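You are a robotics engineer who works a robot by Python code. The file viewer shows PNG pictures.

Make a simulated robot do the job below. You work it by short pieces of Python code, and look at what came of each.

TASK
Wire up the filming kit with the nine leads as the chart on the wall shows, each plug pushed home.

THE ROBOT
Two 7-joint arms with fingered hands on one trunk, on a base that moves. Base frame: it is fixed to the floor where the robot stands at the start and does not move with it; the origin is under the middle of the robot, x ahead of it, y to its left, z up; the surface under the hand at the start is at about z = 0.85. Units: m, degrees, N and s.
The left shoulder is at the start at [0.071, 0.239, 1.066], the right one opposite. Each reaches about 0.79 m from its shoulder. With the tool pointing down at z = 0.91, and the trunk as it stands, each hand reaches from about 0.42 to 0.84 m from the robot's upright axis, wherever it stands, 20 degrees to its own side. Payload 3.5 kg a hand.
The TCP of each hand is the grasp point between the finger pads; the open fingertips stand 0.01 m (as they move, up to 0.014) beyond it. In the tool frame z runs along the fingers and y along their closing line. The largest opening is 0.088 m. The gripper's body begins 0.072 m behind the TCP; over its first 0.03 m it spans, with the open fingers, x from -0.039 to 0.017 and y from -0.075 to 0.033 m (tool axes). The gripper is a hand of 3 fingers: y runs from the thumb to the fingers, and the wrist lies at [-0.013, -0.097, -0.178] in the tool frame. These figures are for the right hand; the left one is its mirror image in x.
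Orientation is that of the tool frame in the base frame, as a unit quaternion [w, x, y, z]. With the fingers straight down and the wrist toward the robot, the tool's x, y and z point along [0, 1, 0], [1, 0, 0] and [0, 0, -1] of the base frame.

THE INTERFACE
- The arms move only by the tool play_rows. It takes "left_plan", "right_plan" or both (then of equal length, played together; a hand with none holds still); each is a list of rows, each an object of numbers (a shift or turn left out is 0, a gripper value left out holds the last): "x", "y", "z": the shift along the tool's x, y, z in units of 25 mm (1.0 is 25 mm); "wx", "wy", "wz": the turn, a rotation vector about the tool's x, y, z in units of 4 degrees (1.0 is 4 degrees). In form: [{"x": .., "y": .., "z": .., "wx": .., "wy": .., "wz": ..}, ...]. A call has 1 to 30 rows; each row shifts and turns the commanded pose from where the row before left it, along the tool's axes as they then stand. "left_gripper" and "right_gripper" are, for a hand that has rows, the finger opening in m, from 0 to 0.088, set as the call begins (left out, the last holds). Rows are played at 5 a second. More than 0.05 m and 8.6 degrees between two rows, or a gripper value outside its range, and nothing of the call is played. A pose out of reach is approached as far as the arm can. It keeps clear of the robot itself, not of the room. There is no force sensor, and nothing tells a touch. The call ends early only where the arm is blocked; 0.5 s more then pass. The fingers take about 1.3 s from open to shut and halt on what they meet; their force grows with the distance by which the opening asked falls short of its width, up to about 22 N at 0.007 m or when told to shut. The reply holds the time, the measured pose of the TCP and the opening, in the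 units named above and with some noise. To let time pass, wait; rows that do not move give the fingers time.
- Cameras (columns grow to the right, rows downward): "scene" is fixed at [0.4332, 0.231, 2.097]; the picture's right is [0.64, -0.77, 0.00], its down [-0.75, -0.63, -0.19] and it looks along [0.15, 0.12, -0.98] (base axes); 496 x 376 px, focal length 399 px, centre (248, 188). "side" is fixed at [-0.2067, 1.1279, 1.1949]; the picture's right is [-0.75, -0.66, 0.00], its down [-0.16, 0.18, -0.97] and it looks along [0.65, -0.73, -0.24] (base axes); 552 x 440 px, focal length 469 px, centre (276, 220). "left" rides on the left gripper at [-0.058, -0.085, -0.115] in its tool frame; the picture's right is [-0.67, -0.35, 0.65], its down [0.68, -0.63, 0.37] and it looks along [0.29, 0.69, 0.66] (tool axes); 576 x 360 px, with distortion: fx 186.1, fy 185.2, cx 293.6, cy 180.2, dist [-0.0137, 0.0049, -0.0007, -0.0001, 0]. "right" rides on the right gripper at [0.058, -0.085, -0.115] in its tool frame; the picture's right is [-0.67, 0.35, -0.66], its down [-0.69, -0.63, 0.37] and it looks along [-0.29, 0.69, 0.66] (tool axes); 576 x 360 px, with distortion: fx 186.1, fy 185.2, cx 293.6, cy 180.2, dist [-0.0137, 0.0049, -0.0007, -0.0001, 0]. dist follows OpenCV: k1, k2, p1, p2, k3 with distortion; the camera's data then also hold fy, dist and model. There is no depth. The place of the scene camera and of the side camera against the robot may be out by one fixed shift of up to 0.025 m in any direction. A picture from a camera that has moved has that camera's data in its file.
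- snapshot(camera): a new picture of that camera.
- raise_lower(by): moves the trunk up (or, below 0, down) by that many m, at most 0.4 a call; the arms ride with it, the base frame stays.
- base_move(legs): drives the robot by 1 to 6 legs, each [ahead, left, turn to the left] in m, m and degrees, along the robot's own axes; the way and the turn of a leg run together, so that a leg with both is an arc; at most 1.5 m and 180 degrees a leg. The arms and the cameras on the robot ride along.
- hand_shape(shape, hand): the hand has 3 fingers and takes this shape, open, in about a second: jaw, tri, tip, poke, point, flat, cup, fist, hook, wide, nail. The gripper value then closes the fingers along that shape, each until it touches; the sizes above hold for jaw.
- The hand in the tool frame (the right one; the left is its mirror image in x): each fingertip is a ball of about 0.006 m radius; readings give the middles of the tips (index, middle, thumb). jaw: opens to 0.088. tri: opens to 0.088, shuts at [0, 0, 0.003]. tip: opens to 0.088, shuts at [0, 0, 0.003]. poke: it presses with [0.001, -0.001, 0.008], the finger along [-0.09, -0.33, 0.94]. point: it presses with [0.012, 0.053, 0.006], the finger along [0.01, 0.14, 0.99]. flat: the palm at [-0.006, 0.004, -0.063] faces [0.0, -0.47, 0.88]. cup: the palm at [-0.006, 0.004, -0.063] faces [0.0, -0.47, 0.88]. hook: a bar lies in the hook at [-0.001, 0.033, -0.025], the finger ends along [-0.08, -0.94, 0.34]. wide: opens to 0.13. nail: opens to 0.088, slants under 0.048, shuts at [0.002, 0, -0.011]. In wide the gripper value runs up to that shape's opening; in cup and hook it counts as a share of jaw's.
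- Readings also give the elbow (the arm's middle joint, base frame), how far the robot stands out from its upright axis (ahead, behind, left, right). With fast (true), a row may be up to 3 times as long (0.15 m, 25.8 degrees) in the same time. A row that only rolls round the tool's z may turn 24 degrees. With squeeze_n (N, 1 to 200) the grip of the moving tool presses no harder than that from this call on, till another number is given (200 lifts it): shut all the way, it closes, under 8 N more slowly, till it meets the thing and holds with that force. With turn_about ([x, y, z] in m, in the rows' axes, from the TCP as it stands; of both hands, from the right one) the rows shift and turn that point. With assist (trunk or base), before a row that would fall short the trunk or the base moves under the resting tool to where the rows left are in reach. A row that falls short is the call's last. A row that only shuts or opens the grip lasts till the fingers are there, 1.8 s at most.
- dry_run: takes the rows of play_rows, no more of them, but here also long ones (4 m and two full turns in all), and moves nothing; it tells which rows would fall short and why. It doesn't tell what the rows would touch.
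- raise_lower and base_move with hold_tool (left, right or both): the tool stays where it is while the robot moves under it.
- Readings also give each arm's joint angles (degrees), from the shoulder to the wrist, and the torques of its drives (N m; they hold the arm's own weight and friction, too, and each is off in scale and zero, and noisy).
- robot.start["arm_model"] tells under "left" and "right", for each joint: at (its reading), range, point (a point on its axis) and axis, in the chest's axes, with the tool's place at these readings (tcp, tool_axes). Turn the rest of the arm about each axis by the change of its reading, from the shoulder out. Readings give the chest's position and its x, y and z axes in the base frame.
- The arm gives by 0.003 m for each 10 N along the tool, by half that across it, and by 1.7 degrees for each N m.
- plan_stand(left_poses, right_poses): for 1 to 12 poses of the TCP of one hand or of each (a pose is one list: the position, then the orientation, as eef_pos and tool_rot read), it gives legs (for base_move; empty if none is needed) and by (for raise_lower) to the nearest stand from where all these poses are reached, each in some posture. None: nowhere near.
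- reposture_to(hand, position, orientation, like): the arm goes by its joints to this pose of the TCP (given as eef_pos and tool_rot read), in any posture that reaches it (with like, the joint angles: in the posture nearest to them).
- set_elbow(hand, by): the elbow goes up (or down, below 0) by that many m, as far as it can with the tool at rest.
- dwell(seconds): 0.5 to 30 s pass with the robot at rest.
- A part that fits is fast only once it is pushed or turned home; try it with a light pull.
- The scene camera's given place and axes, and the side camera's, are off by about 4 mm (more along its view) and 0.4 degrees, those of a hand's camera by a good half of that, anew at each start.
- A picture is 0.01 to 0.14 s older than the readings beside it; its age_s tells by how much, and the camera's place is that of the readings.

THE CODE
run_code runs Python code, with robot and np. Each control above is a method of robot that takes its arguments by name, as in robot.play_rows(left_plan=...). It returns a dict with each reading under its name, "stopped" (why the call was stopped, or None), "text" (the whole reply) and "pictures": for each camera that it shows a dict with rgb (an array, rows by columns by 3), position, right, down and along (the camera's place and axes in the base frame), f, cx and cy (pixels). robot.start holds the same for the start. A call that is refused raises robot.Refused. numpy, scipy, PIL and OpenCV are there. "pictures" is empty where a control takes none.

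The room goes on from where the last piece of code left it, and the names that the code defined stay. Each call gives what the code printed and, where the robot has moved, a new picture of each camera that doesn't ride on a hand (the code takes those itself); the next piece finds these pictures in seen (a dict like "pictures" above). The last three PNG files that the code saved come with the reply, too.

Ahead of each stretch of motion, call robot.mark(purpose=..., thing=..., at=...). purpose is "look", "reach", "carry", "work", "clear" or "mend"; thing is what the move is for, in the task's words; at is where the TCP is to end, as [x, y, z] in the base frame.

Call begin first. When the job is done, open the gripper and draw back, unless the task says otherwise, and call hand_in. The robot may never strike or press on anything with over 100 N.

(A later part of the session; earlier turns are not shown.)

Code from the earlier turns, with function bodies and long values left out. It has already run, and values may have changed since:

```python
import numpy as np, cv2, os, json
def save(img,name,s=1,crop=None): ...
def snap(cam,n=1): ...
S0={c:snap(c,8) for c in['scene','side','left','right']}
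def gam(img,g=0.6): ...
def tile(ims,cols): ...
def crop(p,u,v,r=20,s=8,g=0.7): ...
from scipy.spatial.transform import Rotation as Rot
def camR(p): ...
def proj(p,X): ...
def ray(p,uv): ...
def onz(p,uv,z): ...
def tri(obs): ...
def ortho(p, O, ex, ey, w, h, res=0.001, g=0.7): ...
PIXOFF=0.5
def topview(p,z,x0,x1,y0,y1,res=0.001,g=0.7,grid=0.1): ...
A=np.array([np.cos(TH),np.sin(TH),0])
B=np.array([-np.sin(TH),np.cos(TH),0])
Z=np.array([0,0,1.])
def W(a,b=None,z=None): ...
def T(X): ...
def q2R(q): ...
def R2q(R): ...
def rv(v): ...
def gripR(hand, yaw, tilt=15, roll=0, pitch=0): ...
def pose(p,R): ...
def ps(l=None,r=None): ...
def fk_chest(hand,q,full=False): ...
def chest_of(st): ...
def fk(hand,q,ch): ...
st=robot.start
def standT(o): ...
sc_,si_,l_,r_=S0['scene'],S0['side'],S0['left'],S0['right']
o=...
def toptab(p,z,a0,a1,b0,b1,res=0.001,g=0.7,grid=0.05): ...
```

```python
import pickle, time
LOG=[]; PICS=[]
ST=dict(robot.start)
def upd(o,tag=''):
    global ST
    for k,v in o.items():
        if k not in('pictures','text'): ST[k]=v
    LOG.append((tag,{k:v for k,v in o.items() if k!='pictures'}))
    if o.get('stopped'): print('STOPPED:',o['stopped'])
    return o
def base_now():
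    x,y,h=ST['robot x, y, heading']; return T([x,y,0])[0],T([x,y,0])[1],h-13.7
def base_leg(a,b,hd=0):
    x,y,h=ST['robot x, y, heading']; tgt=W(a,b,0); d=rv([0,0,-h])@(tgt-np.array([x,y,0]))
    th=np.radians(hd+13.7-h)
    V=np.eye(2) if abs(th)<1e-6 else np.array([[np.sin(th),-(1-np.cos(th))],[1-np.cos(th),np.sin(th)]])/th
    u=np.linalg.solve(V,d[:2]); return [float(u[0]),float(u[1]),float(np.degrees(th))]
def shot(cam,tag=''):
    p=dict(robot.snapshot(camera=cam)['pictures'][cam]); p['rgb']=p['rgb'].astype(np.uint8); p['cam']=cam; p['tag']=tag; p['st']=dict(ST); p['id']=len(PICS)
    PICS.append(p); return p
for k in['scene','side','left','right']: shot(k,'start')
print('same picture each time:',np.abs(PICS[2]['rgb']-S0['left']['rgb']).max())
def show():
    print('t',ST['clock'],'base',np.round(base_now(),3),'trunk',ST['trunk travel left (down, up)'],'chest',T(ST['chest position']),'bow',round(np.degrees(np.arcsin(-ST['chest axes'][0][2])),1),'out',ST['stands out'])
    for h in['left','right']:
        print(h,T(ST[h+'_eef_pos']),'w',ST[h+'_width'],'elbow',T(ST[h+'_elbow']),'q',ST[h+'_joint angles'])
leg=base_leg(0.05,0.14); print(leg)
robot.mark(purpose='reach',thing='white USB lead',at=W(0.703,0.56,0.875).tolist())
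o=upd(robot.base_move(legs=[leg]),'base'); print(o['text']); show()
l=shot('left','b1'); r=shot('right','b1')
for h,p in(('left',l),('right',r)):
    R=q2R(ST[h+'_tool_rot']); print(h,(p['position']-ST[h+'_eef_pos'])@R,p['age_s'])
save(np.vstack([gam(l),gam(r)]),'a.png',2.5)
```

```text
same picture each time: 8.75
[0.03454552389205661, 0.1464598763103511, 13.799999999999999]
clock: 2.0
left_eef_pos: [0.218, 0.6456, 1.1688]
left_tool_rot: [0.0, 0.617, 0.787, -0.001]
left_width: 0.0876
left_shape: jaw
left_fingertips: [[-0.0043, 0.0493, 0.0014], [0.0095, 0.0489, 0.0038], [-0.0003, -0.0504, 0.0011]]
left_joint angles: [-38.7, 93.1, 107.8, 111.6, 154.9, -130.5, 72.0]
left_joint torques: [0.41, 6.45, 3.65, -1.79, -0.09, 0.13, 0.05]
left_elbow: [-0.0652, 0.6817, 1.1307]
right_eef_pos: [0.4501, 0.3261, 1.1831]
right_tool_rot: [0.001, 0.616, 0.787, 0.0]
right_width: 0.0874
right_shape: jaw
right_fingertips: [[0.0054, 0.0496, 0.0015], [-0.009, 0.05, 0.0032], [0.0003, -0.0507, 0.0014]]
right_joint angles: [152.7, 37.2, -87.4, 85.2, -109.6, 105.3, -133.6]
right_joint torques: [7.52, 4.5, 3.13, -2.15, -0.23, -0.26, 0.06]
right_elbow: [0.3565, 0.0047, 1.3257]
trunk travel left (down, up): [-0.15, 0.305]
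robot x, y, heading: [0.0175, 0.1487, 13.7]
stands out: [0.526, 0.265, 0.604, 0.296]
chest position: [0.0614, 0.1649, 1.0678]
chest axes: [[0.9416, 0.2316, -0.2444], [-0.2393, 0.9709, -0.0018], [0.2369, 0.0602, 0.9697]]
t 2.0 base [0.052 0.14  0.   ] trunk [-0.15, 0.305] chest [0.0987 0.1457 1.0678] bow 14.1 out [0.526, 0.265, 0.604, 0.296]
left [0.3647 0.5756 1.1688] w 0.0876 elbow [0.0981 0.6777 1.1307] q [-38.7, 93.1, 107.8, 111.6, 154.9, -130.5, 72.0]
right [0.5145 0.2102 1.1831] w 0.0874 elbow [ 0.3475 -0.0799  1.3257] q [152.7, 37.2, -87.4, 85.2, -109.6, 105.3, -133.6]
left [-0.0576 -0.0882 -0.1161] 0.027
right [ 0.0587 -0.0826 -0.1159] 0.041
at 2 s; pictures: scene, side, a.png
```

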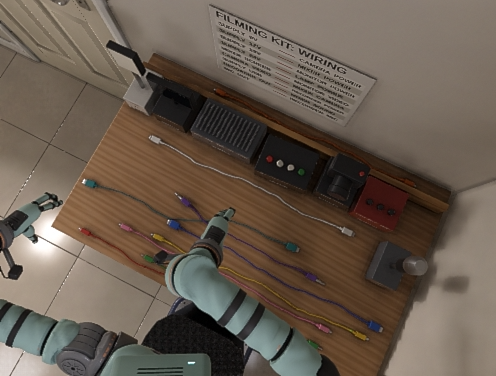

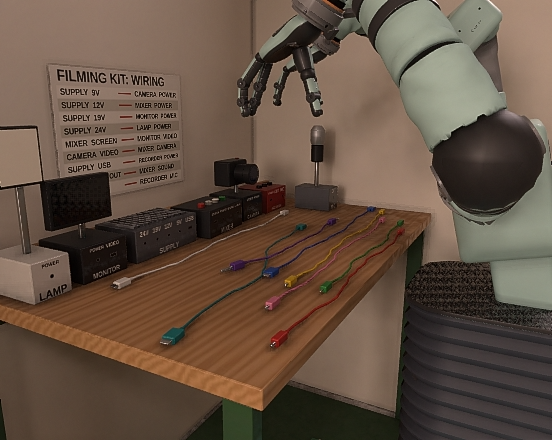

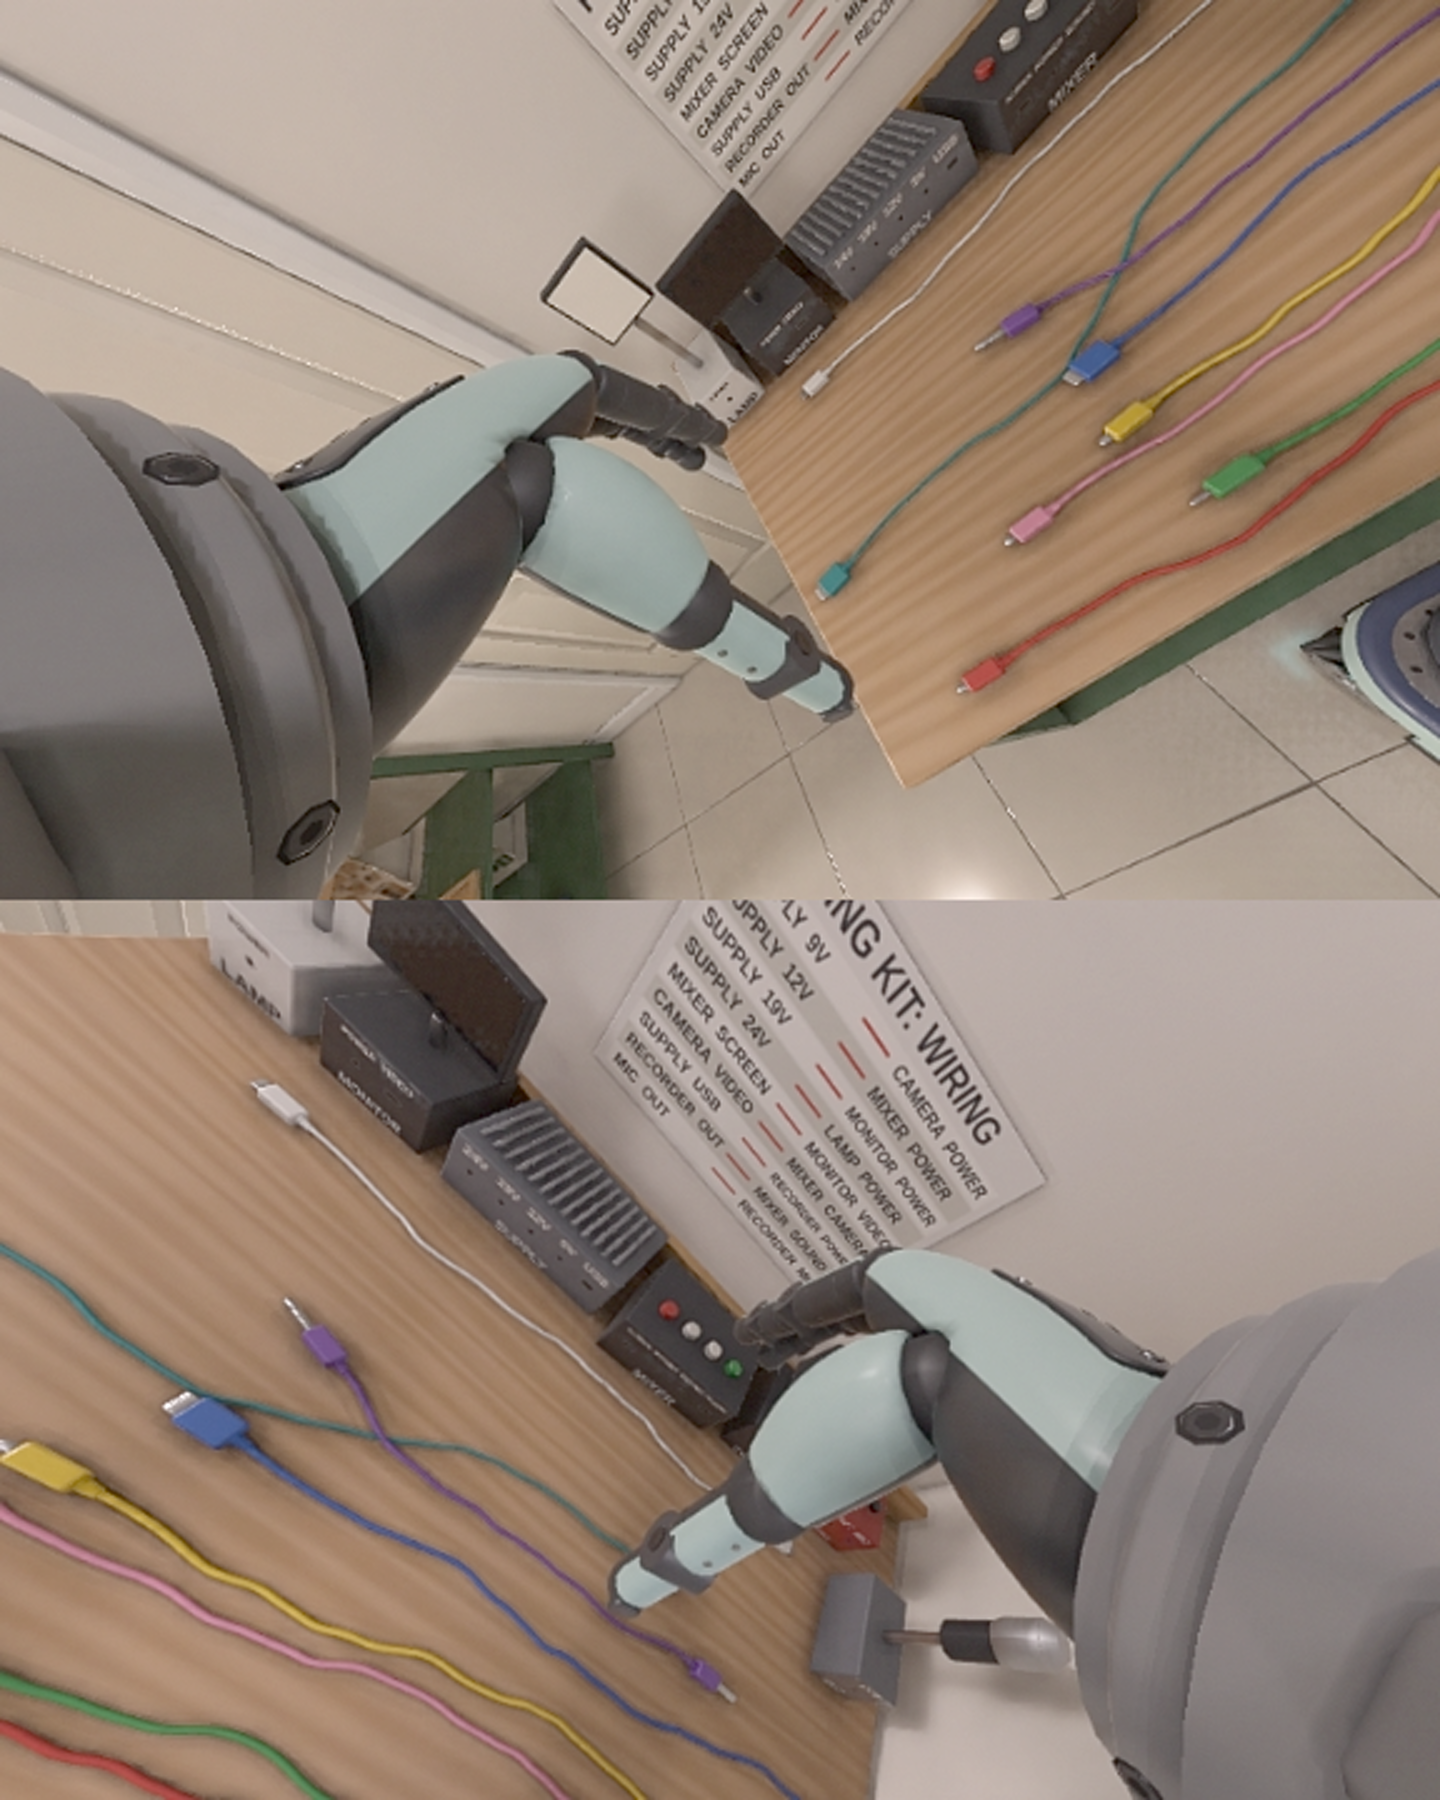

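```python
for p in PICS:
    if p['cam'] in('left','right'):
        h=p['cam']; R=q2R(p['st'][h+'_tool_rot']); print(h,p['position'],p['st'][h+'_eef_pos']); print(camR(p).T@R)
from scipy.spatial.transform import Slerp
from scipy.interpolate import CubicSpline
def mount_given(h):
    ts=[];Rs=[]
    for p in PICS:
        if p['cam']==h:
            R=q2R(p['st'][h+'_tool_rot']); ts.append((p['position']-p['st'][h+'_eef_pos'])@R); Rs.append(R.T@camR(p))
    return np.mean(ts,0),Rot.from_matrix(Rs).mean().as_matrix(),np.std(ts,0),len(ts)
def meas(h): return np.array(ST[h+'_eef_pos']),q2R(ST[h+'_tool_rot'])
CMD={h:meas(h) for h in['left','right']}
def resync(hs=('left','right')):
    for h in hs: CMD[h]=meas(h)
def rotvec(R): return np.degrees(Rot.from_matrix(R).as_rotvec())
def path(start,wps,blend=0.04):
    # dense polyline with rounded corners; returns positions, rotations
    P=[start[0]]+[np.asarray(w[0],float) for w in wps]; Rs=[start[1]]+[w[1] for w in wps]
    cost=[max(np.linalg.norm(P[i+1]-P[i]),np.linalg.norm(rotvec(Rs[i].T@Rs[i+1]))/8.6*0.05,1e-6) for i in range(len(wps))]
    s=np.concatenate([[0],np.cumsum(cost)]); P=np.array(P)
    sl=Slerp(s,Rot.from_matrix(Rs))
    def lin(u): 
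        u=np.clip(u,0,s[-1]); return np.array([np.interp(u,s,P[:,k]) for k in range(3)]).T
    def f(u):
        p=lin(u)
        for i in range(1,len(wps)):
            r=min(blend,cost[i-1]*0.45,cost[i]*0.45)
            if abs(u-s[i])<r:
                t=(u-s[i]+r)/(2*r); p=(1-t)**2*lin(s[i]-r)+2*t*(1-t)*P[i]+t*t*lin(s[i]+r)
        return p,sl(np.clip(u,0,s[-1])).as_matrix()
    return f,s[-1]
def prof(n,ease=True):
    if not ease or n<4: return np.arange(1,n+1)/n
    v=np.ones(n); v[0]=0.55; v[-1]=0.4
    if n>=6: v[-2]=0.75
    return np.cumsum(v)/v.sum()
def mkrows(start,poses):
    p,R=start; rows=[]
    for q,S in poses:
        d=(q-p)@R/0.025; w=rotvec(R.T@S)/4
        rows.append(dict(x=float(d[0]),y=float(d[1]),z=float(d[2]),wx=float(w[0]),wy=float(w[1]),wz=float(w[2]))); p,R=q,S
    return rows
def plan(left=None,right=None,step=0.04,n=None,blend=0.04,ease=True):
    fs={h:path(CMD[h],w,blend) for h,w in(('left',left),('right',right)) if w}
    Lm=max(v[1] for v in fs.values())
    if n is None:
        n=max(1,int(np.ceil(Lm/step-1e-6)))
        while np.diff(np.r_[0,prof(n,ease)]).max()*Lm>step*1.001: n+=1
    return {h:[f(u*L) for u in prof(n,ease)] for h,(f,L) in fs.items()}
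def dry(pl):
    o=robot.dry_run(**{h+'_plan':mkrows(CMD[h],ps_[:30]) for h,ps_ in pl.items()})
    return o
def short(o): return {k:v for k,v in o.items() if 'short' in k and v and 'no row' not in str(v) and str(v)!='none'}
def play(pl,tag='',check=True,**kw):
    n=len(next(iter(pl.values())))
    for i in range(0,n,30):
        sub={h:v[i:i+30] for h,v in pl.items()}
        if check:
            o=dry(sub)
            if any(str(v).startswith('row') for k,v in o.items() if 'short' in k): raise RuntimeError(o['text'])
        o=upd(robot.play_rows(**{h+'_plan':mkrows(CMD[h],v) for h,v in sub.items()},**kw),tag)
        if o.get('stopped'):
            print(o['text']); resync(sub.keys()); return o
        for h,v in sub.items(): CMD[h]=v[-1]
    for h in pl:
        p,R=meas(h); print(' ',tag,h,'at',T(p),'err mm',np.round(T(p-CMD[h][0])*1000,1),'deg',np.round(T(rotvec(R@CMD[h][1].T)),2),'w',ST[h+'_width'])
    return o
TILT=12
pl=plan(left=[(W(0.58,0.54,1.13),gripR('left',90,TILT))],right=[(W(0.58,-0.08,1.13),gripR('right',-90,TILT))])
print(len(pl['left']),dry(pl)['text'])
```

```text
left [0.2275 0.3744 1.2859] [0.3128, 0.4333, 1.1688]
[[-0.672  -0.3465  0.6545]
 [ 0.6838 -0.6296  0.3687]
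 [ 0.2843  0.6954  0.66  ]]
right [0.3792 0.1256 1.2998] [0.4626, 0.0669, 1.1836]
[[-0.6705  0.3491 -0.6546]
 [-0.6848 -0.6306  0.3651]
 [-0.2854  0.6931  0.6619]]
left [0.1462 0.5688 1.2851] [0.218, 0.6456, 1.1688]
[[-0.6696 -0.3495  0.6553]
 [ 0.6861 -0.629   0.3656]
 [ 0.2844  0.6944  0.661 ]]
right [0.3556 0.3634 1.2988] [0.4501, 0.3261, 1.1831]
[[-0.6699  0.3504 -0.6546]
 [-0.6857 -0.6301  0.3644]
 [-0.2848  0.693   0.6623]]
9 every row is in reach
left fingertips at the last pose, as now bent (base frame): [[0.483, 0.669, 1.13], [0.48, 0.683, 1.132], [0.385, 0.65, 1.132]]
right fingertips at the last pose, as now bent (base frame): [[0.627, 0.075, 1.128], [0.632, 0.062, 1.13], [0.532, 0.047, 1.131]]
at 2 s; pictures: scene, side
```

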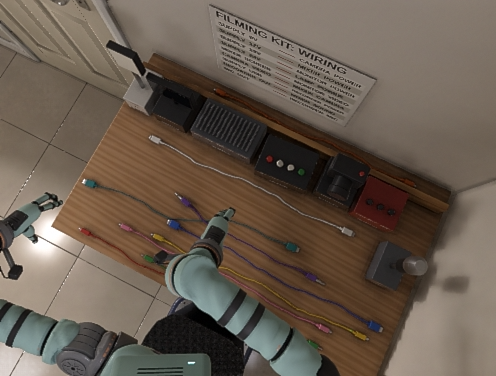

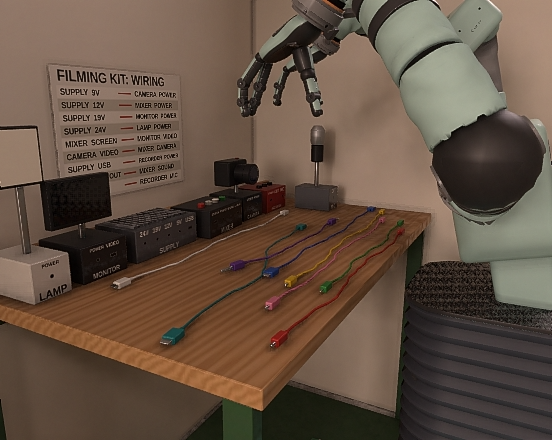

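```python
pl=plan(left=[(W(0.675,0.55,1.09),gripR('left',90,TILT))],right=[(W(0.675,-0.09,1.09),gripR('right',-90,TILT))])
print(dry(pl)['text'])
robot.mark(purpose='reach',thing='both plugs of the white USB lead',at=W(0.703,0.56,0.875).tolist())
play(pl,'over white',left_gripper=0.04,right_gripper=0.04); show()
l=shot('left','w1'); r=shot('right','w1')
o=upd(robot.raise_lower(by=-0.08),'trunk'); show(); resync()
l2=shot('left','w2'); r2=shot('right','w2')
print(ST['left_fingertips'],ST['right_fingertips'])
save(np.vstack([gam(l2),gam(r2)]),'a.png',2.5)
```

```text
every row is in reach
left fingertips at the last pose, as now bent (base frame): [[0.572, 0.701, 1.09], [0.57, 0.715, 1.092], [0.475, 0.682, 1.092]]
right fingertips at the last pose, as now bent (base frame): [[0.722, 0.088, 1.088], [0.726, 0.075, 1.09], [0.627, 0.06, 1.09]]
  over white left at [0.674  0.5486 1.0935] err mm [-1.  -1.4  3.5] deg [-0.01 -0.21 -0.09] w 0.0405
  over white right at [ 0.674  -0.0901  1.0907] err mm [-1.  -0.1  0.7] deg [-0.16  0.23 -0.  ] w 0.0395
t 5.3 base [0.052 0.14  0.   ] trunk [-0.15, 0.305] chest [0.099  0.1435 1.0677] bow 14.2 out [0.677, 0.265, 0.514, 0.47]
left [0.674  0.5486 1.0935] w 0.0405 elbow [0.299  0.585  1.2028] q [-51.2, 137.5, 80.3, 69.8, 115.6, -81.3, 39.3]
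right [ 0.674  -0.0901  1.0907] w 0.0395 elbow [ 0.3531 -0.2529  1.2492] q [135.3, 68.3, -101.9, 90.2, -118.0, 87.1, -159.7]
t 6.9 base [0.052 0.14  0.   ] trunk [-0.07, 0.385] chest [0.1383 0.1443 0.9748] bow 22.2 out [0.675, 0.265, 0.518, 0.489]
left [0.6703 0.5494 1.0157] w 0.0405 elbow [0.2942 0.5848 1.1469] q [-8.4, 134.6, 39.5, 80.8, 127.1, -74.4, 38.0]
right [ 0.671  -0.09    1.0132] w 0.0396 elbow [ 0.3799 -0.2732  1.1403] q [143.1, 75.5, -94.1, 99.0, -125.5, 99.3, -161.6]
[[-0.0054, 0.0262, 0.0028], [0.0088, 0.026, 0.0036], [-0.0002, -0.0275, 0.0025]] [[0.0049, 0.0256, 0.004], [-0.0095, 0.0253, 0.0033], [-0.0004, -0.0267, 0.003]]
at 7 s; pictures: scene, side, a.png
```

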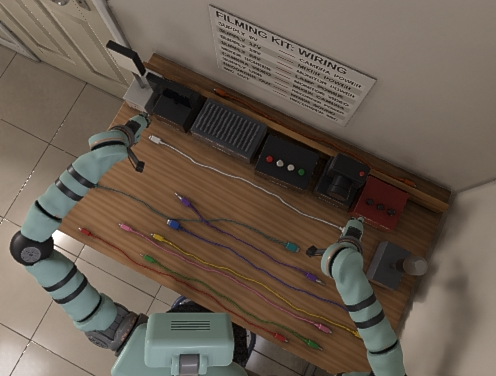

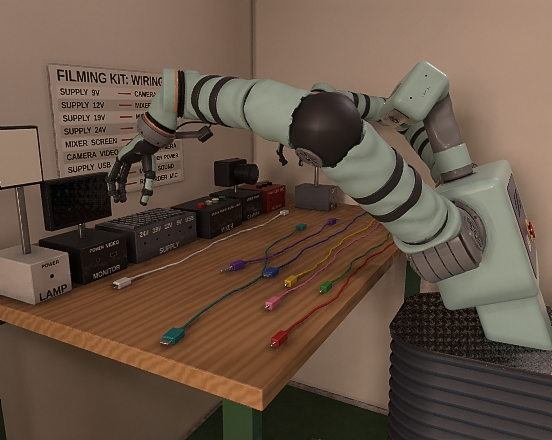

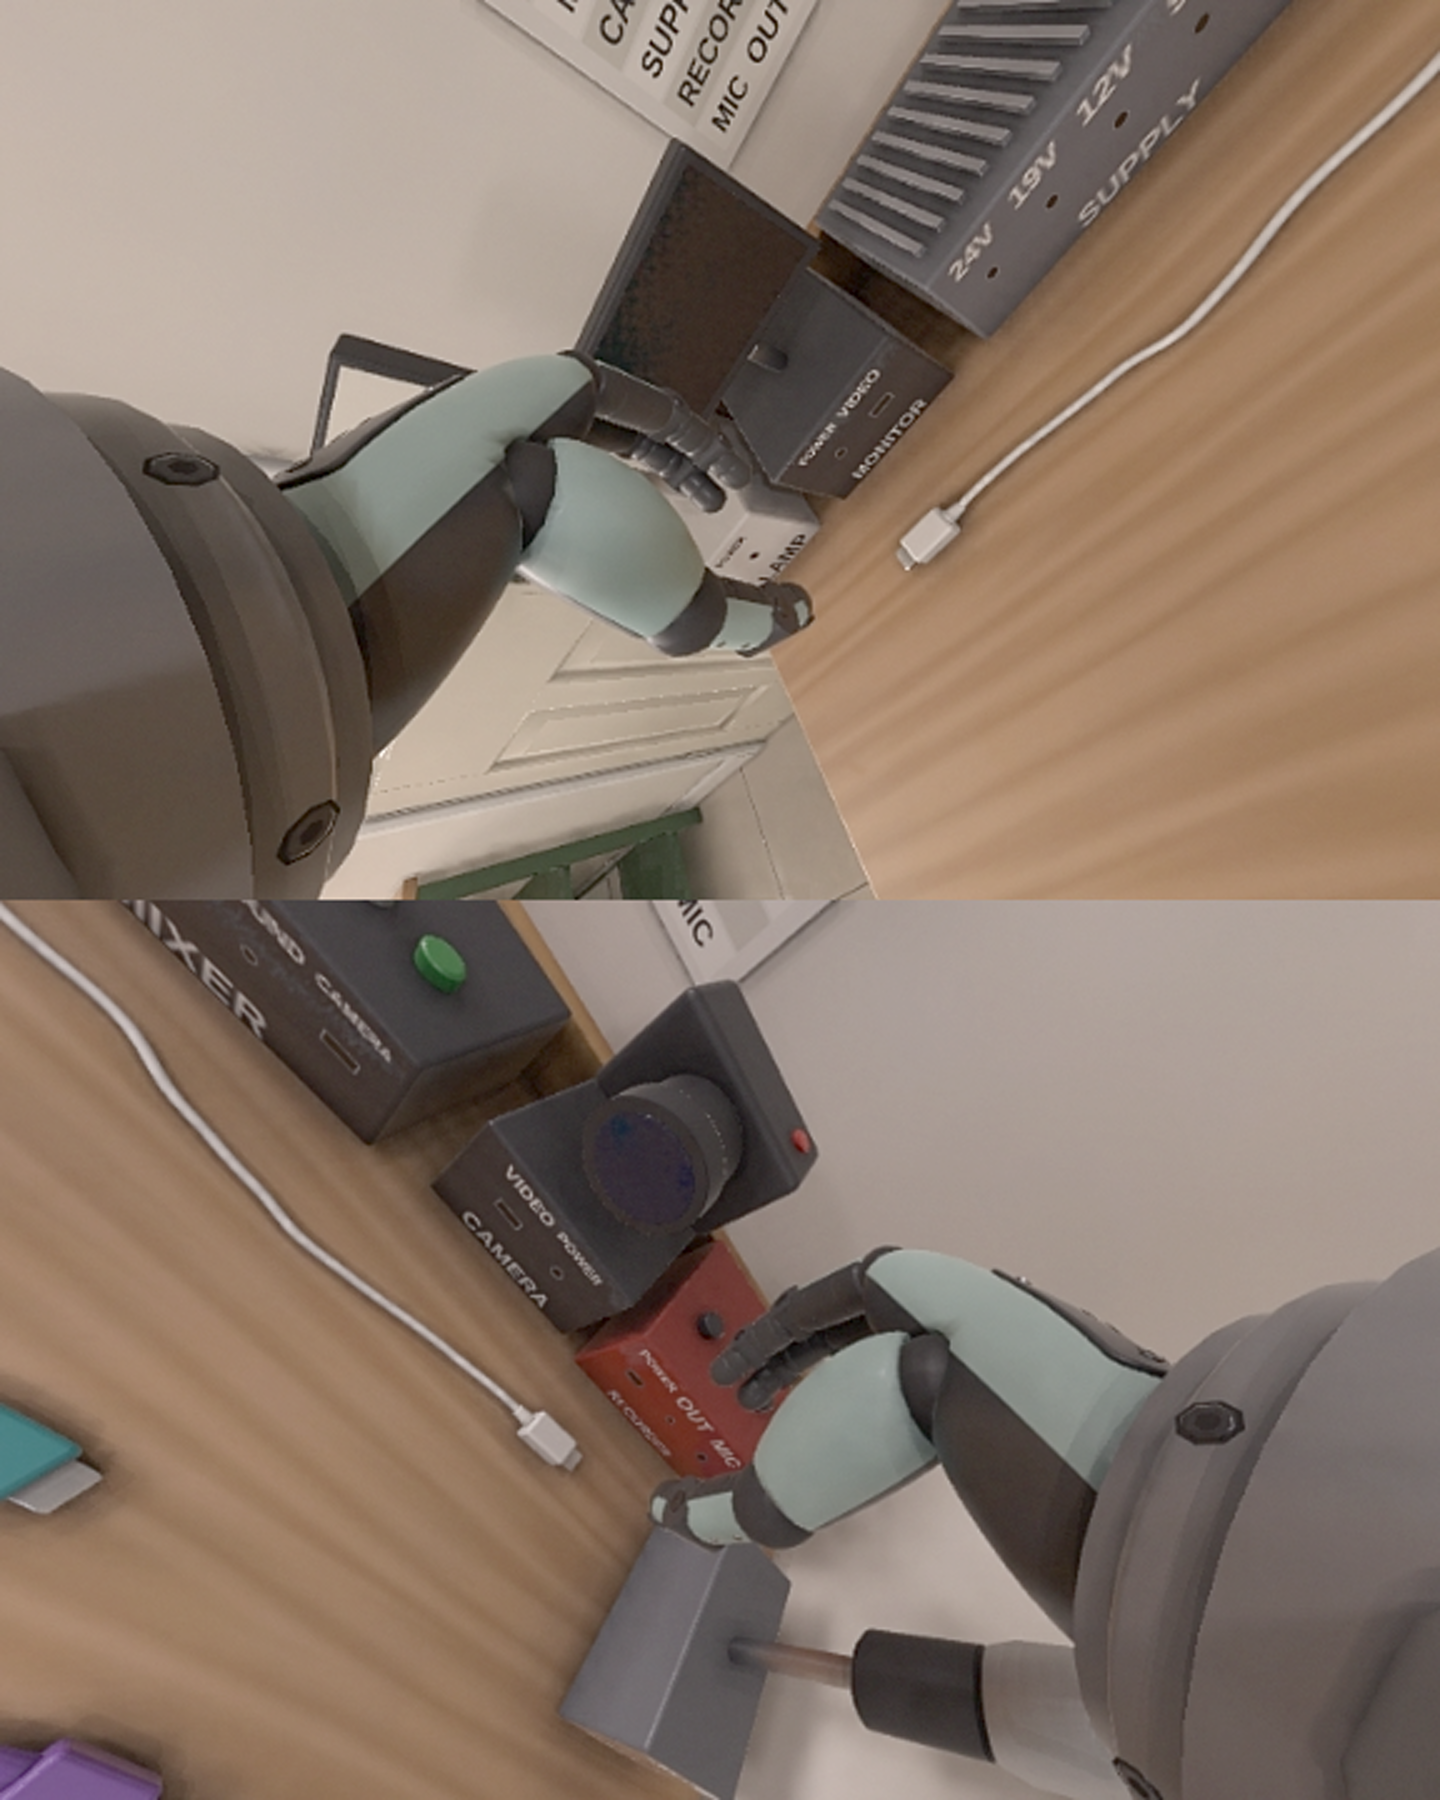

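```python
def shotn(cam,tag='',n=4):
    ps_=[robot.snapshot(camera=cam)['pictures'][cam] for _ in range(n)]
    p=dict(ps_[-1]); p['rgb']=np.mean([q['rgb'].astype(np.float32) for q in ps_],0).astype(np.float32); p['cam']=cam; p['tag']=tag; p['st']=dict(ST); p['id']=len(PICS)
    PICS.append(p); return p
for k,i in(('scene',0),('side',1),('left',2),('right',3)): PICS[i]['rgb']=S0[k]['rgb'].astype(np.float32)
del PICS[8:]
l2=shotn('left','w2',6); r2=shotn('right','w2',6)
print([(p['id'],p['cam'],p['tag']) for p in PICS])
for h in['left','right']: print(mount_given(h))
def front(p,a,b0,b1,z0,z1,res=0.001,g=0.55,grid=0.05):
    im=ortho(p,W(a,b1,z1),-B,-Z,b1-b0,z1-z0,res,g).astype(np.uint8).copy()
    if grid:
      for y in np.arange(np.ceil(b0/grid)*grid,b1,grid):
        cc=int((b1-y)/res); cv2.putText(im,'%.3g'%round(y,3),(cc-14,10),0,0.35,(255,255,0),1); cv2.line(im,(cc,12),(cc,17),(255,255,0),1)
    return im
save(np.vstack([front(p,0.758,-0.25,0.72,0.85,0.95,0.0006) for p in PICS[1:]]),'a.png')
save(np.hstack([front(p,0.975,0.0,0.55,0.95,1.4,0.0012) for p in [PICS[0],PICS[1],PICS[2],PICS[5]]]),'b.png')
```

```text
[(0, 'scene', 'start'), (1, 'side', 'start'), (2, 'left', 'start'), (3, 'right', 'start'), (4, 'left', 'b1'), (5, 'right', 'b1'), (6, 'left', 'w1'), (7, 'right', 'w1'), (8, 'left', 'w2'), (9, 'right', 'w2')]
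(array([-0.058 , -0.0862, -0.1166]), array([[-0.6712,  0.6845,  0.2845],
       [-0.3481, -0.63  ,  0.6942],
       [ 0.6544,  0.3669,  0.6611]]), array([0.0007, 0.0012, 0.0006]), 4)
(array([ 0.0585, -0.0838, -0.116 ]), array([[-0.6697, -0.6859, -0.2848],
       [ 0.3491, -0.6292,  0.6944],
       [-0.6555,  0.3656,  0.6608]]), array([0.0002, 0.0008, 0.0002]), 4)
at 7 s; pictures: a.png, b.png
```

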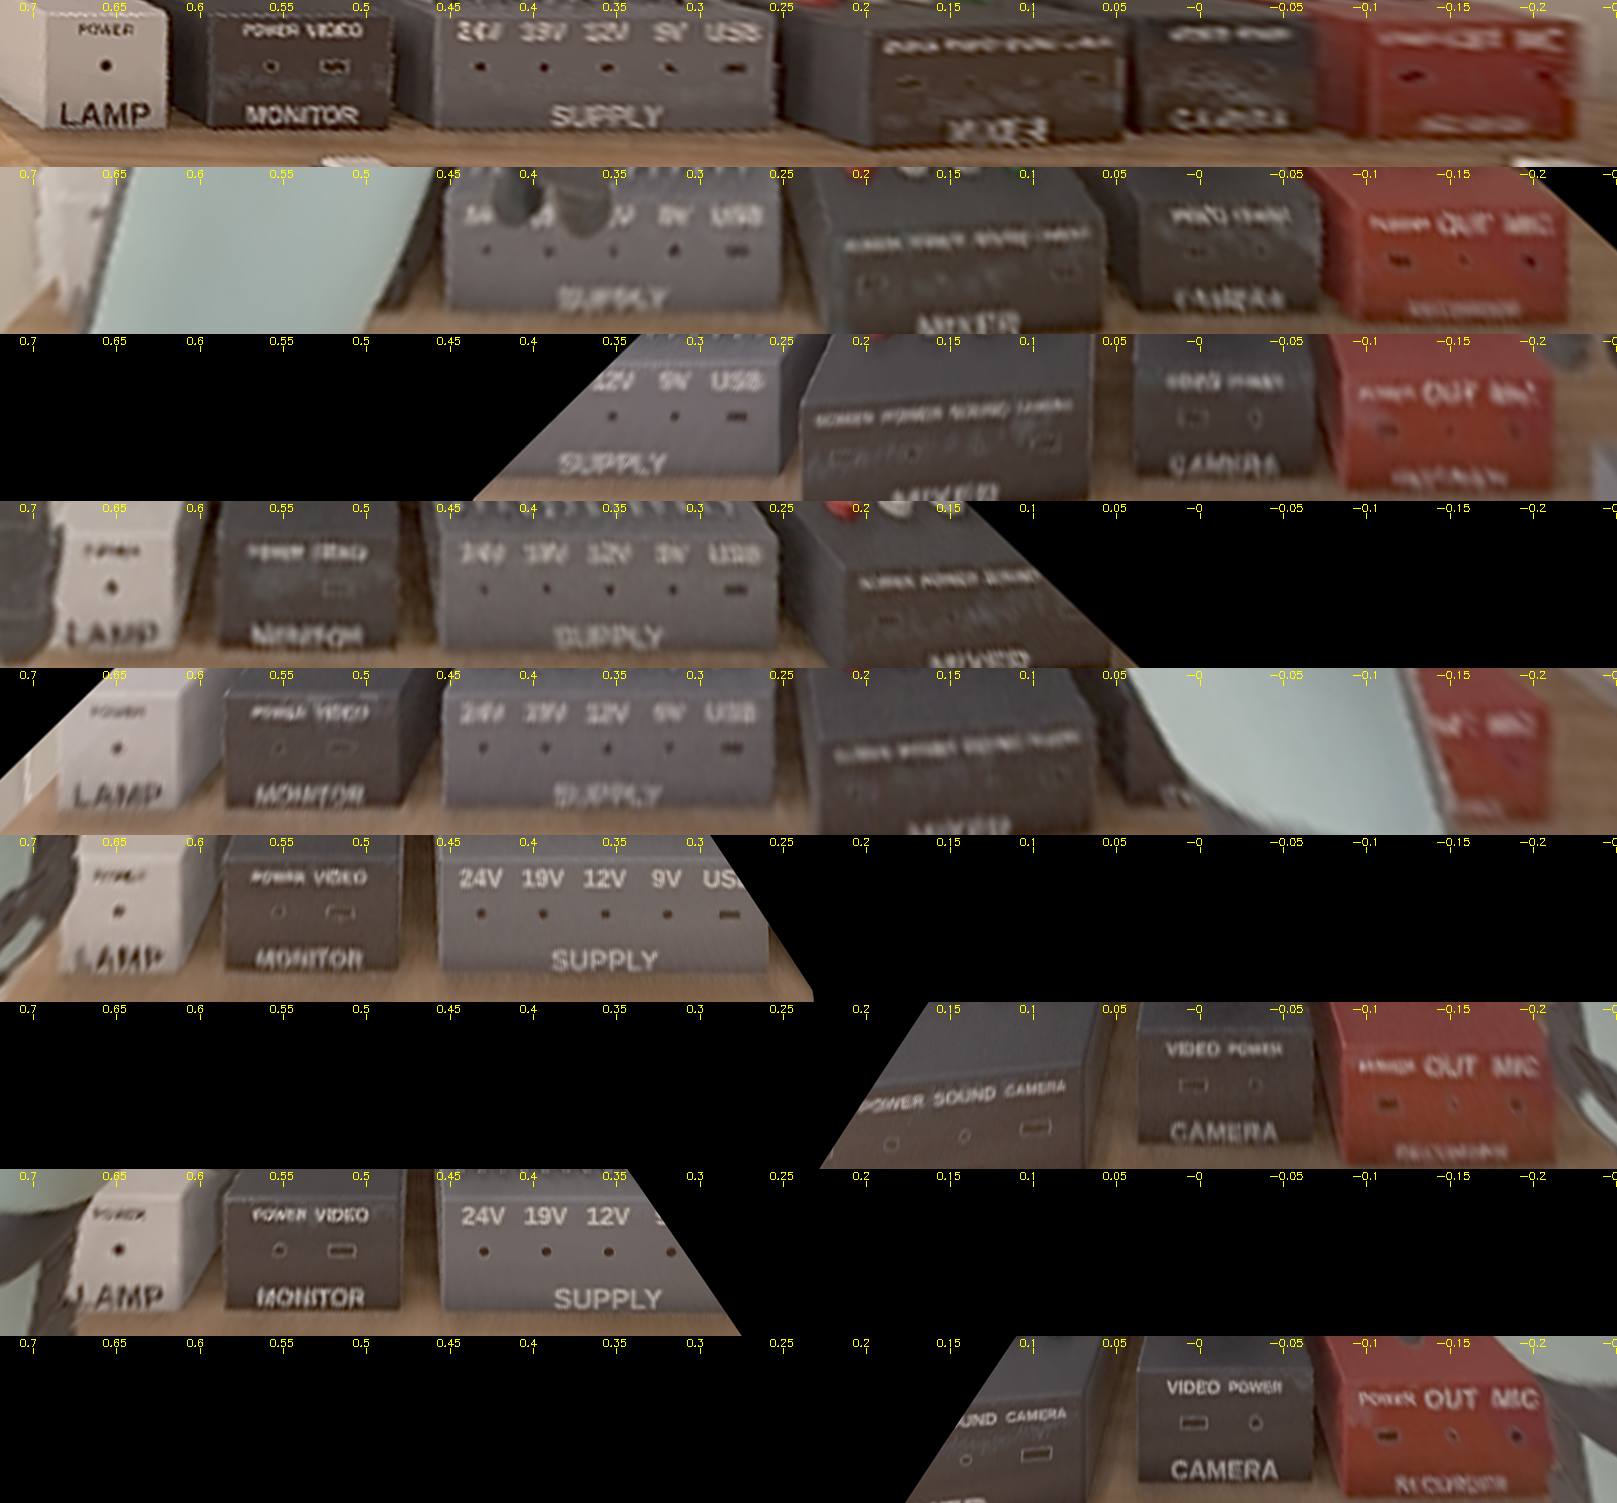

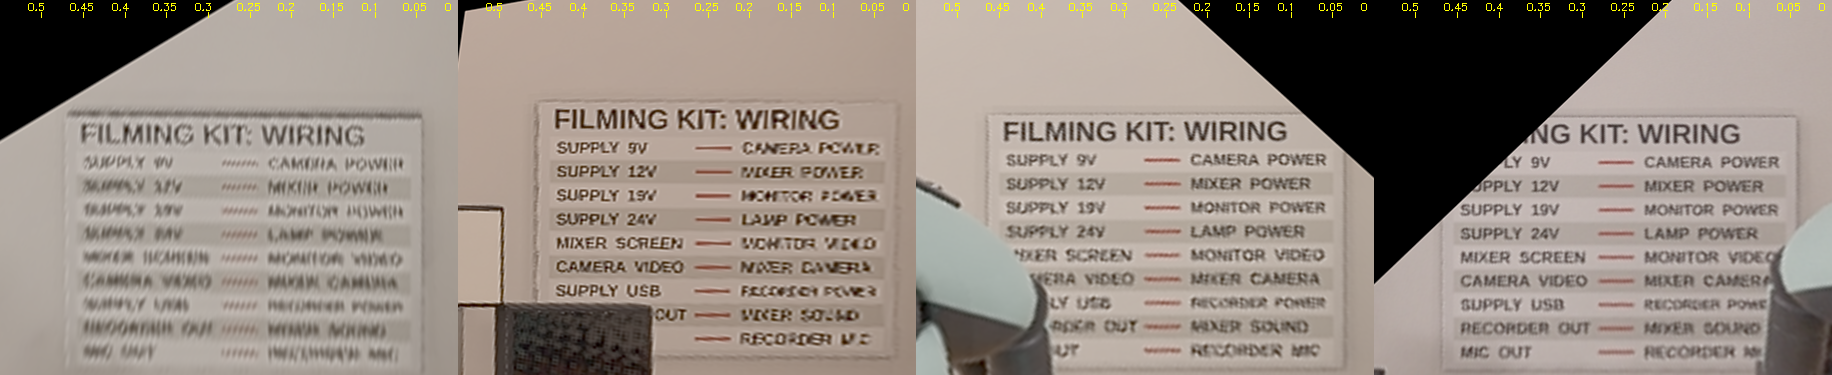

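```python
from scipy.sparse import lil_matrix
# planes: a at b0, yaw (deg), b0
PL={'lamp':[0.758,0,0.648],'mon':[0.758,0,0.533],'sup':[0.757,0,0.355],'mix':[0.738,3,0.152],'cam':[0.757,0,-0.015],'rec':[0.750,0,-0.148],'chart':[0.957,0,0.26]}
def plane_axes(k,pl=None):
    a,yaw,b0=(PL[k] if pl is None else pl); R=rv([0,0,yaw]); return W(a,b0,0),R@B,R@A   # origin, u (left), n (into the face)
def onface(k,u,z,pl=None):
    O,U,N=plane_axes(k,pl); return O+U*u+Z*z
PT=[]  # patches: plane,u,z,hw,hh
def addp(k,u,z,hw,hh): PT.append(dict(k=k,u=u,z=z,hw=hw,hh=hh))
addp('lamp',0,0.912,0.022,0.018); addp('lamp',0,0.874,0.027,0.010)
for u in(0.019,-0.019): addp('mon',u,0.911,0.019,0.018); addp('mon',u,0.874,0.019,0.010)
for u in(0.075,0.0375,0,-0.0375,-0.075): addp('sup',u,0.911,0.018,0.019)
for u in(0.016,-0.016): addp('sup',u,0.873,0.019,0.010)
for u in(0.056,0.019,-0.019,-0.056): addp('mix',u,0.911,0.019,0.018)
addp('mix',0,0.873,0.03,0.010)
for u in(0.019,-0.019): addp('cam',u,0.911,0.019,0.018); addp('cam',u,0.874,0.019,0.010)
for u in(0.0375,0,-0.0375): addp('rec',u,0.911,0.019,0.018)
addp('rec',0,0.873,0.035,0.010)
for z in(1.25,1.19,1.13,1.07,1.01):
    for u in(0.145,0.075,0.0,-0.075,-0.145): addp('chart',u,z,0.036,0.026)
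MNT={k:np.zeros(6) for k in['left','right','scene','side']}   # correction in camera axes: shift m, turn deg
DP={}
def cor(p,m=None,d=None,own=True):
    m=MNT[p['cam']] if m is None else m
    if d is None: d=DP.get(p.get('id'),np.zeros(6)) if own else np.zeros(6)
    R=camR(p); q=dict(p); q['position']=p['position']+R@m[:3]+d[:3]; R=rv(d[3:])@R@rv(m[3:])
    q['right'],q['down'],q['along']=R.T; return q
hm=np.zeros((360,576),np.uint8)
cv2.fillPoly(hm,[(np.array([(0,355),(270,450),(450,360),(580,340),(690,380),(765,440),(790,560),(865,680),(850,735),(740,715),(650,665),(520,590),(385,760),(335,900),(0,900)])/2.5).astype(np.int32)],1)
HM={'left':hm,'right':np.roll(hm[:,::-1],10,1)}; HM['right'][140:,:12]=0
def gray(p):
    if 'g' not in p: p['g']=np.sqrt(np.maximum(p['rgb'].astype(np.float32).mean(2),0)).astype(np.float32)
    return p['g']
def rectp(p,pc,t,res,pad):
    O,U,N=plane_axes(t['k']); nx=int(round(t['hw']/res))+pad; ny=int(round(t['hh']/res))+pad
    gu,gz=np.meshgrid(t['u']-np.arange(-nx,nx+1)*res,t['z']-np.arange(-ny,ny+1)*res)
    X=O+gu.reshape(-1,1)*U+gz.reshape(-1,1)*Z
    C=onface(t['k'],t['u'],t['z']); v=C-pc['position']; dist=np.linalg.norm(v); cs=v@N/dist
    if cs<0.3 or v@pc['along']/dist<0.4: return None
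    uv=(proj(pc,X)-PIXOFF).astype(np.float32); H,Wd=p['rgb'].shape[:2]; sh=gu.shape
    ui=uv.reshape(*sh,2)[pad:sh[0]-pad,pad:sh[1]-pad].reshape(-1,2)
    if ui.min()<1 or ui[:,0].max()>Wd-2 or ui[:,1].max()>H-2: return None
    if p['cam'] in HM and HM[p['cam']][ui[:,1].astype(int),ui[:,0].astype(int)].mean()>0.03: return None
    im=cv2.remap(gray(p),uv[:,0].reshape(sh),uv[:,1].reshape(sh),cv2.INTER_CUBIC,borderMode=cv2.BORDER_REPLICATE)
    J=np.array([proj(pc,C+U*0.001)[0]-proj(pc,C)[0],proj(pc,C+Z*0.001)[0]-proj(pc,C)[0]])
    return im,np.linalg.svd(J)[1].min()   # px per mm (worst way)
def bp(im,s): return cv2.GaussianBlur(im,(0,0),s)-cv2.GaussianBlur(im,(0,0),s*2+6)
def subpix(m):
    y,x=np.unravel_index(np.argmax(m),m.shape)
    if x in(0,m.shape[1]-1) or y in(0,m.shape[0]-1): return None
    w=m[y-1:y+2,x-1:x+2].astype(float); g=np.array([(w[1,2]-w[1,0])/2,(w[2,1]-w[0,1])/2])
    hxy=(w[2,2]+w[0,0]-w[0,2]-w[2,0])/4; Hs=np.array([[w[1,2]+w[1,0]-2*w[1,1],hxy],[hxy,w[2,1]+w[0,1]-2*w[1,1]]])
    d=-np.linalg.solve(Hs,g)
    if np.abs(d).max()>1.5: return None
    return x+d[0],y+d[1],m[y,x]
def match(ids,search=0.006,thr=0.75):
    obs=[]; pcs={i:cor(PICS[i]) for i in ids}
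    for j,t in enumerate(PT):
        res=0.001 if t['k']=='chart' else 0.0005; pad=int(search*(2 if t['k']=='chart' else 1)/res)+2
        V={}
        for i in ids:
            r=rectp(PICS[i],pcs[i],t,res,pad)
            if r is not None: V[i]=r
        if len(V)<2: continue
        best=None
        for ref in sorted(V,key=lambda i:-V[i][1])[:3]:
            oo=[]
            for i in V:
                s=max(1.0,0.45/min(V[i][1],V[ref][1])/(res*1000))
                tm=bp(V[ref][0],s)[pad:-pad,pad:-pad]
                r=subpix(cv2.matchTemplate(bp(V[i][0],s),tm,cv2.TM_CCOEFF_NORMED))
                if r is None or r[2]<thr: continue
                du,dz=-(r[0]-pad)*res,-(r[1]-pad)*res
                oo.append((i,j,proj(pcs[i],onface(t['k'],t['u']+du,t['z']+dz))[0],r[2]))
            if best is None or len(oo)>len(best)+1: best=oo
        if len(best)>=2: obs+=best
    return obs
def ba(obs,sp=0.0003,sr=0.03,verbose=True):
    ids=sorted({o[0] for o in obs}); js=sorted({o[1] for o in obs}); ks=list(PL); cs=list(MNT)
    hid=[i for i in ids if PICS[i]['cam'] in HM]
    o1=24;o2=o1+2*len(ks);o3=o2+2*len(js); n=o3+6*len(hid)
    x0=np.r_[np.concatenate([MNT[c] for c in cs]),np.concatenate([PL[k][:2] for k in ks]),np.concatenate([[PT[j]['u'],PT[j]['z']] for j in js]),np.concatenate([DP.get(i,np.zeros(6)) for i in hid])]
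    sig=np.r_[np.concatenate([[0.0025]*3+[0.3]*3 if c in HM else [0.015]*3+[0.5]*3 for c in cs]),[0.05,5]*len(ks),[0.05]*(2*len(js)),([sp]*3+[sr]*3)*len(hid)]
    mu=x0.copy(); mu[:o1]=0; mu[o3:]=0
    by={i:[o for o in obs if o[0]==i] for i in ids}; jx={j:a for a,j in enumerate(js)}
    kj=np.array([ks.index(PT[j]['k']) for j in js])
    def res(x):
        ax=[plane_axes(k,[x[o1+2*a],x[o1+2*a+1],PL[k][2]]) for a,k in enumerate(ks)]
        O=np.array([a[0] for a in ax])[kj]; U=np.array([a[1] for a in ax])[kj]; uz=x[o2:o3].reshape(-1,2)
        X=O+U*uz[:,:1]+Z*uz[:,1:]; r=[]
        for i in ids:
            p=PICS[i]; c=cs.index(p['cam']); d=x[o3+6*hid.index(i):][:6] if i in hid else np.zeros(6)
            r.append((proj(cor(p,x[6*c:6*c+6],d),X[[jx[o[1]] for o in by[i]]])-np.array([o[2] for o in by[i]])).ravel()/0.15)
        return np.concatenate(r)
    x=x0.copy()
    for it in range(5):
        r=res(x); J=np.zeros((len(r),n))
        for a in range(n):
            if o2+2<=a<o3: continue
            dx=np.zeros(n)
            if o2<=a<o2+2:
                dx[a:o3:2]=1e-5; dr=(res(x+dx)-r)/1e-5; col=np.repeat([o2+2*jx[o[1]]+(a-o2) for i in ids for o in by[i]],2); J[np.arange(len(r)),col]=dr
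            else:
                dx[a]=sig[a]*1e-3; J[:,a]=(res(x+dx)-r)/dx[a]
        e=np.repeat(np.linalg.norm(r.reshape(-1,2),axis=1),2); w=1/(1+(e/2.5)**2) if it else 1/(1+(e/15)**2)
        Hs=J.T@(J*w[:,None])+np.diag(1/sig**2); x=x-np.linalg.solve(Hs,J.T@(w*r)+(x-mu)/sig**2)
    r=res(x)*0.15; sd=np.sqrt(np.diag(np.linalg.inv(Hs)))
    for a,c in enumerate(cs): MNT[c]=x[6*a:6*a+6].copy()
    for a,k in enumerate(ks): PL[k][:2]=x[o1+2*a:o1+2*a+2]
    for a,j in enumerate(js): PT[j]['u'],PT[j]['z']=x[o2+2*a:o2+2*a+2]
    for a,i in enumerate(hid): DP[i]=x[o3+6*a:o3+6*a+6].copy()
    if verbose:
        print('obs',len(obs),'median px',np.median(np.linalg.norm(r.reshape(-1,2),axis=1)))
        for a,c in enumerate(cs): print(c,MNT[c][:3]*1000,MNT[c][3:],'sd',np.round(sd[6*a:6*a+3]*1000,1),np.round(sd[6*a+3:6*a+6],2))
        for a,k in enumerate(ks): print(k,np.round(PL[k],4),'sd',np.round(sd[o1+2*a]*1000,2),np.round(sd[o1+2*a+1],2))
        k=0
        for i in ids:
            m=len(by[i]); e=np.linalg.norm(r[k:k+2*m].reshape(-1,2),axis=1); k+=2*m
            print(i,PICS[i]['cam'],PICS[i]['tag'],m,'med',round(np.median(e),2),np.round(DP[i][:3]*1000,2) if i in hid else '',np.round(DP[i][3:],3) if i in hid else '')
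t0=time.time()
ids=list(range(10))
ba(match(ids,0.01),verbose=False); ba(match(ids,0.006),verbose=False); ba(match(ids,0.003)); print(time.time()-t0)
```

```text
obs 202 median px 0.05936095075464276
left [1.7196 0.8466 1.2947] [-0.1007  0.0569 -0.0005] sd [1.2 1.2 1.2] [0.06 0.05 0.07]
right [ 0.5872  4.1334 -0.7723] [-0.1428  0.0521  0.0597] sd [1.1 1.3 1.3] [0.07 0.07 0.07]
scene [  7.8835   8.2184 -20.6442] [ 0.2853 -0.2699 -0.0503] sd [6.1 6.  3. ] [0.29 0.28 0.18]
side [-5.3236 16.6876  6.5136] [ 0.1458  0.1872 -0.2796] sd [1.7 2.1 1.3] [0.08 0.07 0.07]
lamp [0.7619 0.0014 0.648 ] sd 1.36 5.0
mon [ 0.7617 -0.0901  0.533 ] sd 1.31 0.35
sup [ 0.761  -0.2555  0.355 ] sd 1.32 0.13
mix [0.7419 2.9908 0.152 ] sd 1.36 0.19
cam [ 0.7593 -0.6722 -0.015 ] sd 1.45 0.42
rec [ 0.7524 -0.0704 -0.148 ] sd 1.54 0.44
chart [ 0.9652 -0.2967  0.26  ] sd 1.49 0.11
0 scene start 6 med 0.21  
1 side start 48 med 0.06  
2 left start 36 med 0.04 [-0.07  0.18 -0.22] [ 0.032  0.031 -0.003]
3 right start 17 med 0.09 [ 0.24  0.04 -0.19] [-0.016 -0.011  0.003]
4 left b1 21 med 0.08 [0.56 0.23 0.48] [-0.018 -0.07   0.037]
5 right b1 35 med 0.05 [-0.63  0.25  0.06] [0.024 0.031 0.016]
6 left w1 12 med 0.09 [-0.35 -0.7   0.1 ] [-0.023  0.02  -0.043]
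7 right w1 11 med 0.05 [ 0.28 -0.23 -0.18] [-0.013 -0.01  -0.003]
8 left w2 9 med 0.04 [-0.11  0.37 -0.45] [0.016 0.019 0.017]
9 right w2 7 med 0.09 [ 0.08 -0.14  0.4 ] [ 0.003 -0.01  -0.014]
11.410770416259766
at 7 s; pictures: none, as the robot has not moved
```

```python
def onplane(p,uv,O,N):
    d=ray(p,uv); return p['position']+d*((np.asarray(O)-p['position'])@N)/(d@N)
C=lambda i:cor(PICS[i])
for i,uv in[(1,(759/3,100/3)),(1,(757/3,400/3)),(3,(1000/2.5,288/2.5)),(3,(1400/2.5,58/2.5))]:
    print(T(onplane(C(i),uv,W(0.968,0,0),A)))
def faceimg(p,k,w=0.11,res=0.00025,g=0.55,z0=0.855,z1=0.945,u0=0):
    O,U,N=plane_axes(k); return ortho(p,O+U*(u0+w)+Z*z1,-U,-Z,2*w,z1-z0,res,g)
def gridimg(im,x1,z1,res,step=0.01):
    im=im.astype(np.uint8).copy(); h,w=im.shape[:2]
    for x in np.arange(np.floor(x1/step)*step,x1-w*res,-step):
        cc=int(round((x1-x)/res)); cv2.line(im,(cc,0),(cc,6),(255,255,0),1); cv2.putText(im,'%d'%round(x*1000),(cc-10,16),0,0.33,(255,255,0),1)
    for z in np.arange(np.floor(z1/step)*step,z1-h*res,-step):
        r=int(round((z1-z)/res)); cv2.line(im,(0,r),(6,r),(255,255,0),1); cv2.putText(im,'%d'%round(z*1000),(8,r+3),0,0.33,(255,255,0),1)
    return im
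save(tile([gridimg(faceimg(C(i),k),0.11,0.945,0.00025) for i,k in[(8,'lamp'),(8,'mon'),(6,'sup'),(8,'sup'),(7,'mix'),(9,'mix'),(9,'cam'),(9,'rec')]],2),'a.png')
def topimg(p,a,b,z,r=0.04,res=0.0002,g=0.7):
    im=ortho(p,W(a+r,b+r,z),-B,-A,2*r,2*r,res,g); return gridimg(im,b+r,a+r,res)
save(tile([topimg(C(i),0.70,0.565,0.875) for i in(4,5,6,8)]+[topimg(C(i),0.70,-0.105,0.875) for i in(2,3,7,9)],4),'b.png')
```

```text
[ 0.968  -0.3771  1.426 ]
[ 0.968  -0.3681  1.0789]
[ 0.968  -0.3699  1.207 ]
[ 0.968  -0.3703  1.5194]
at 7 s; pictures: a.png, b.png
```

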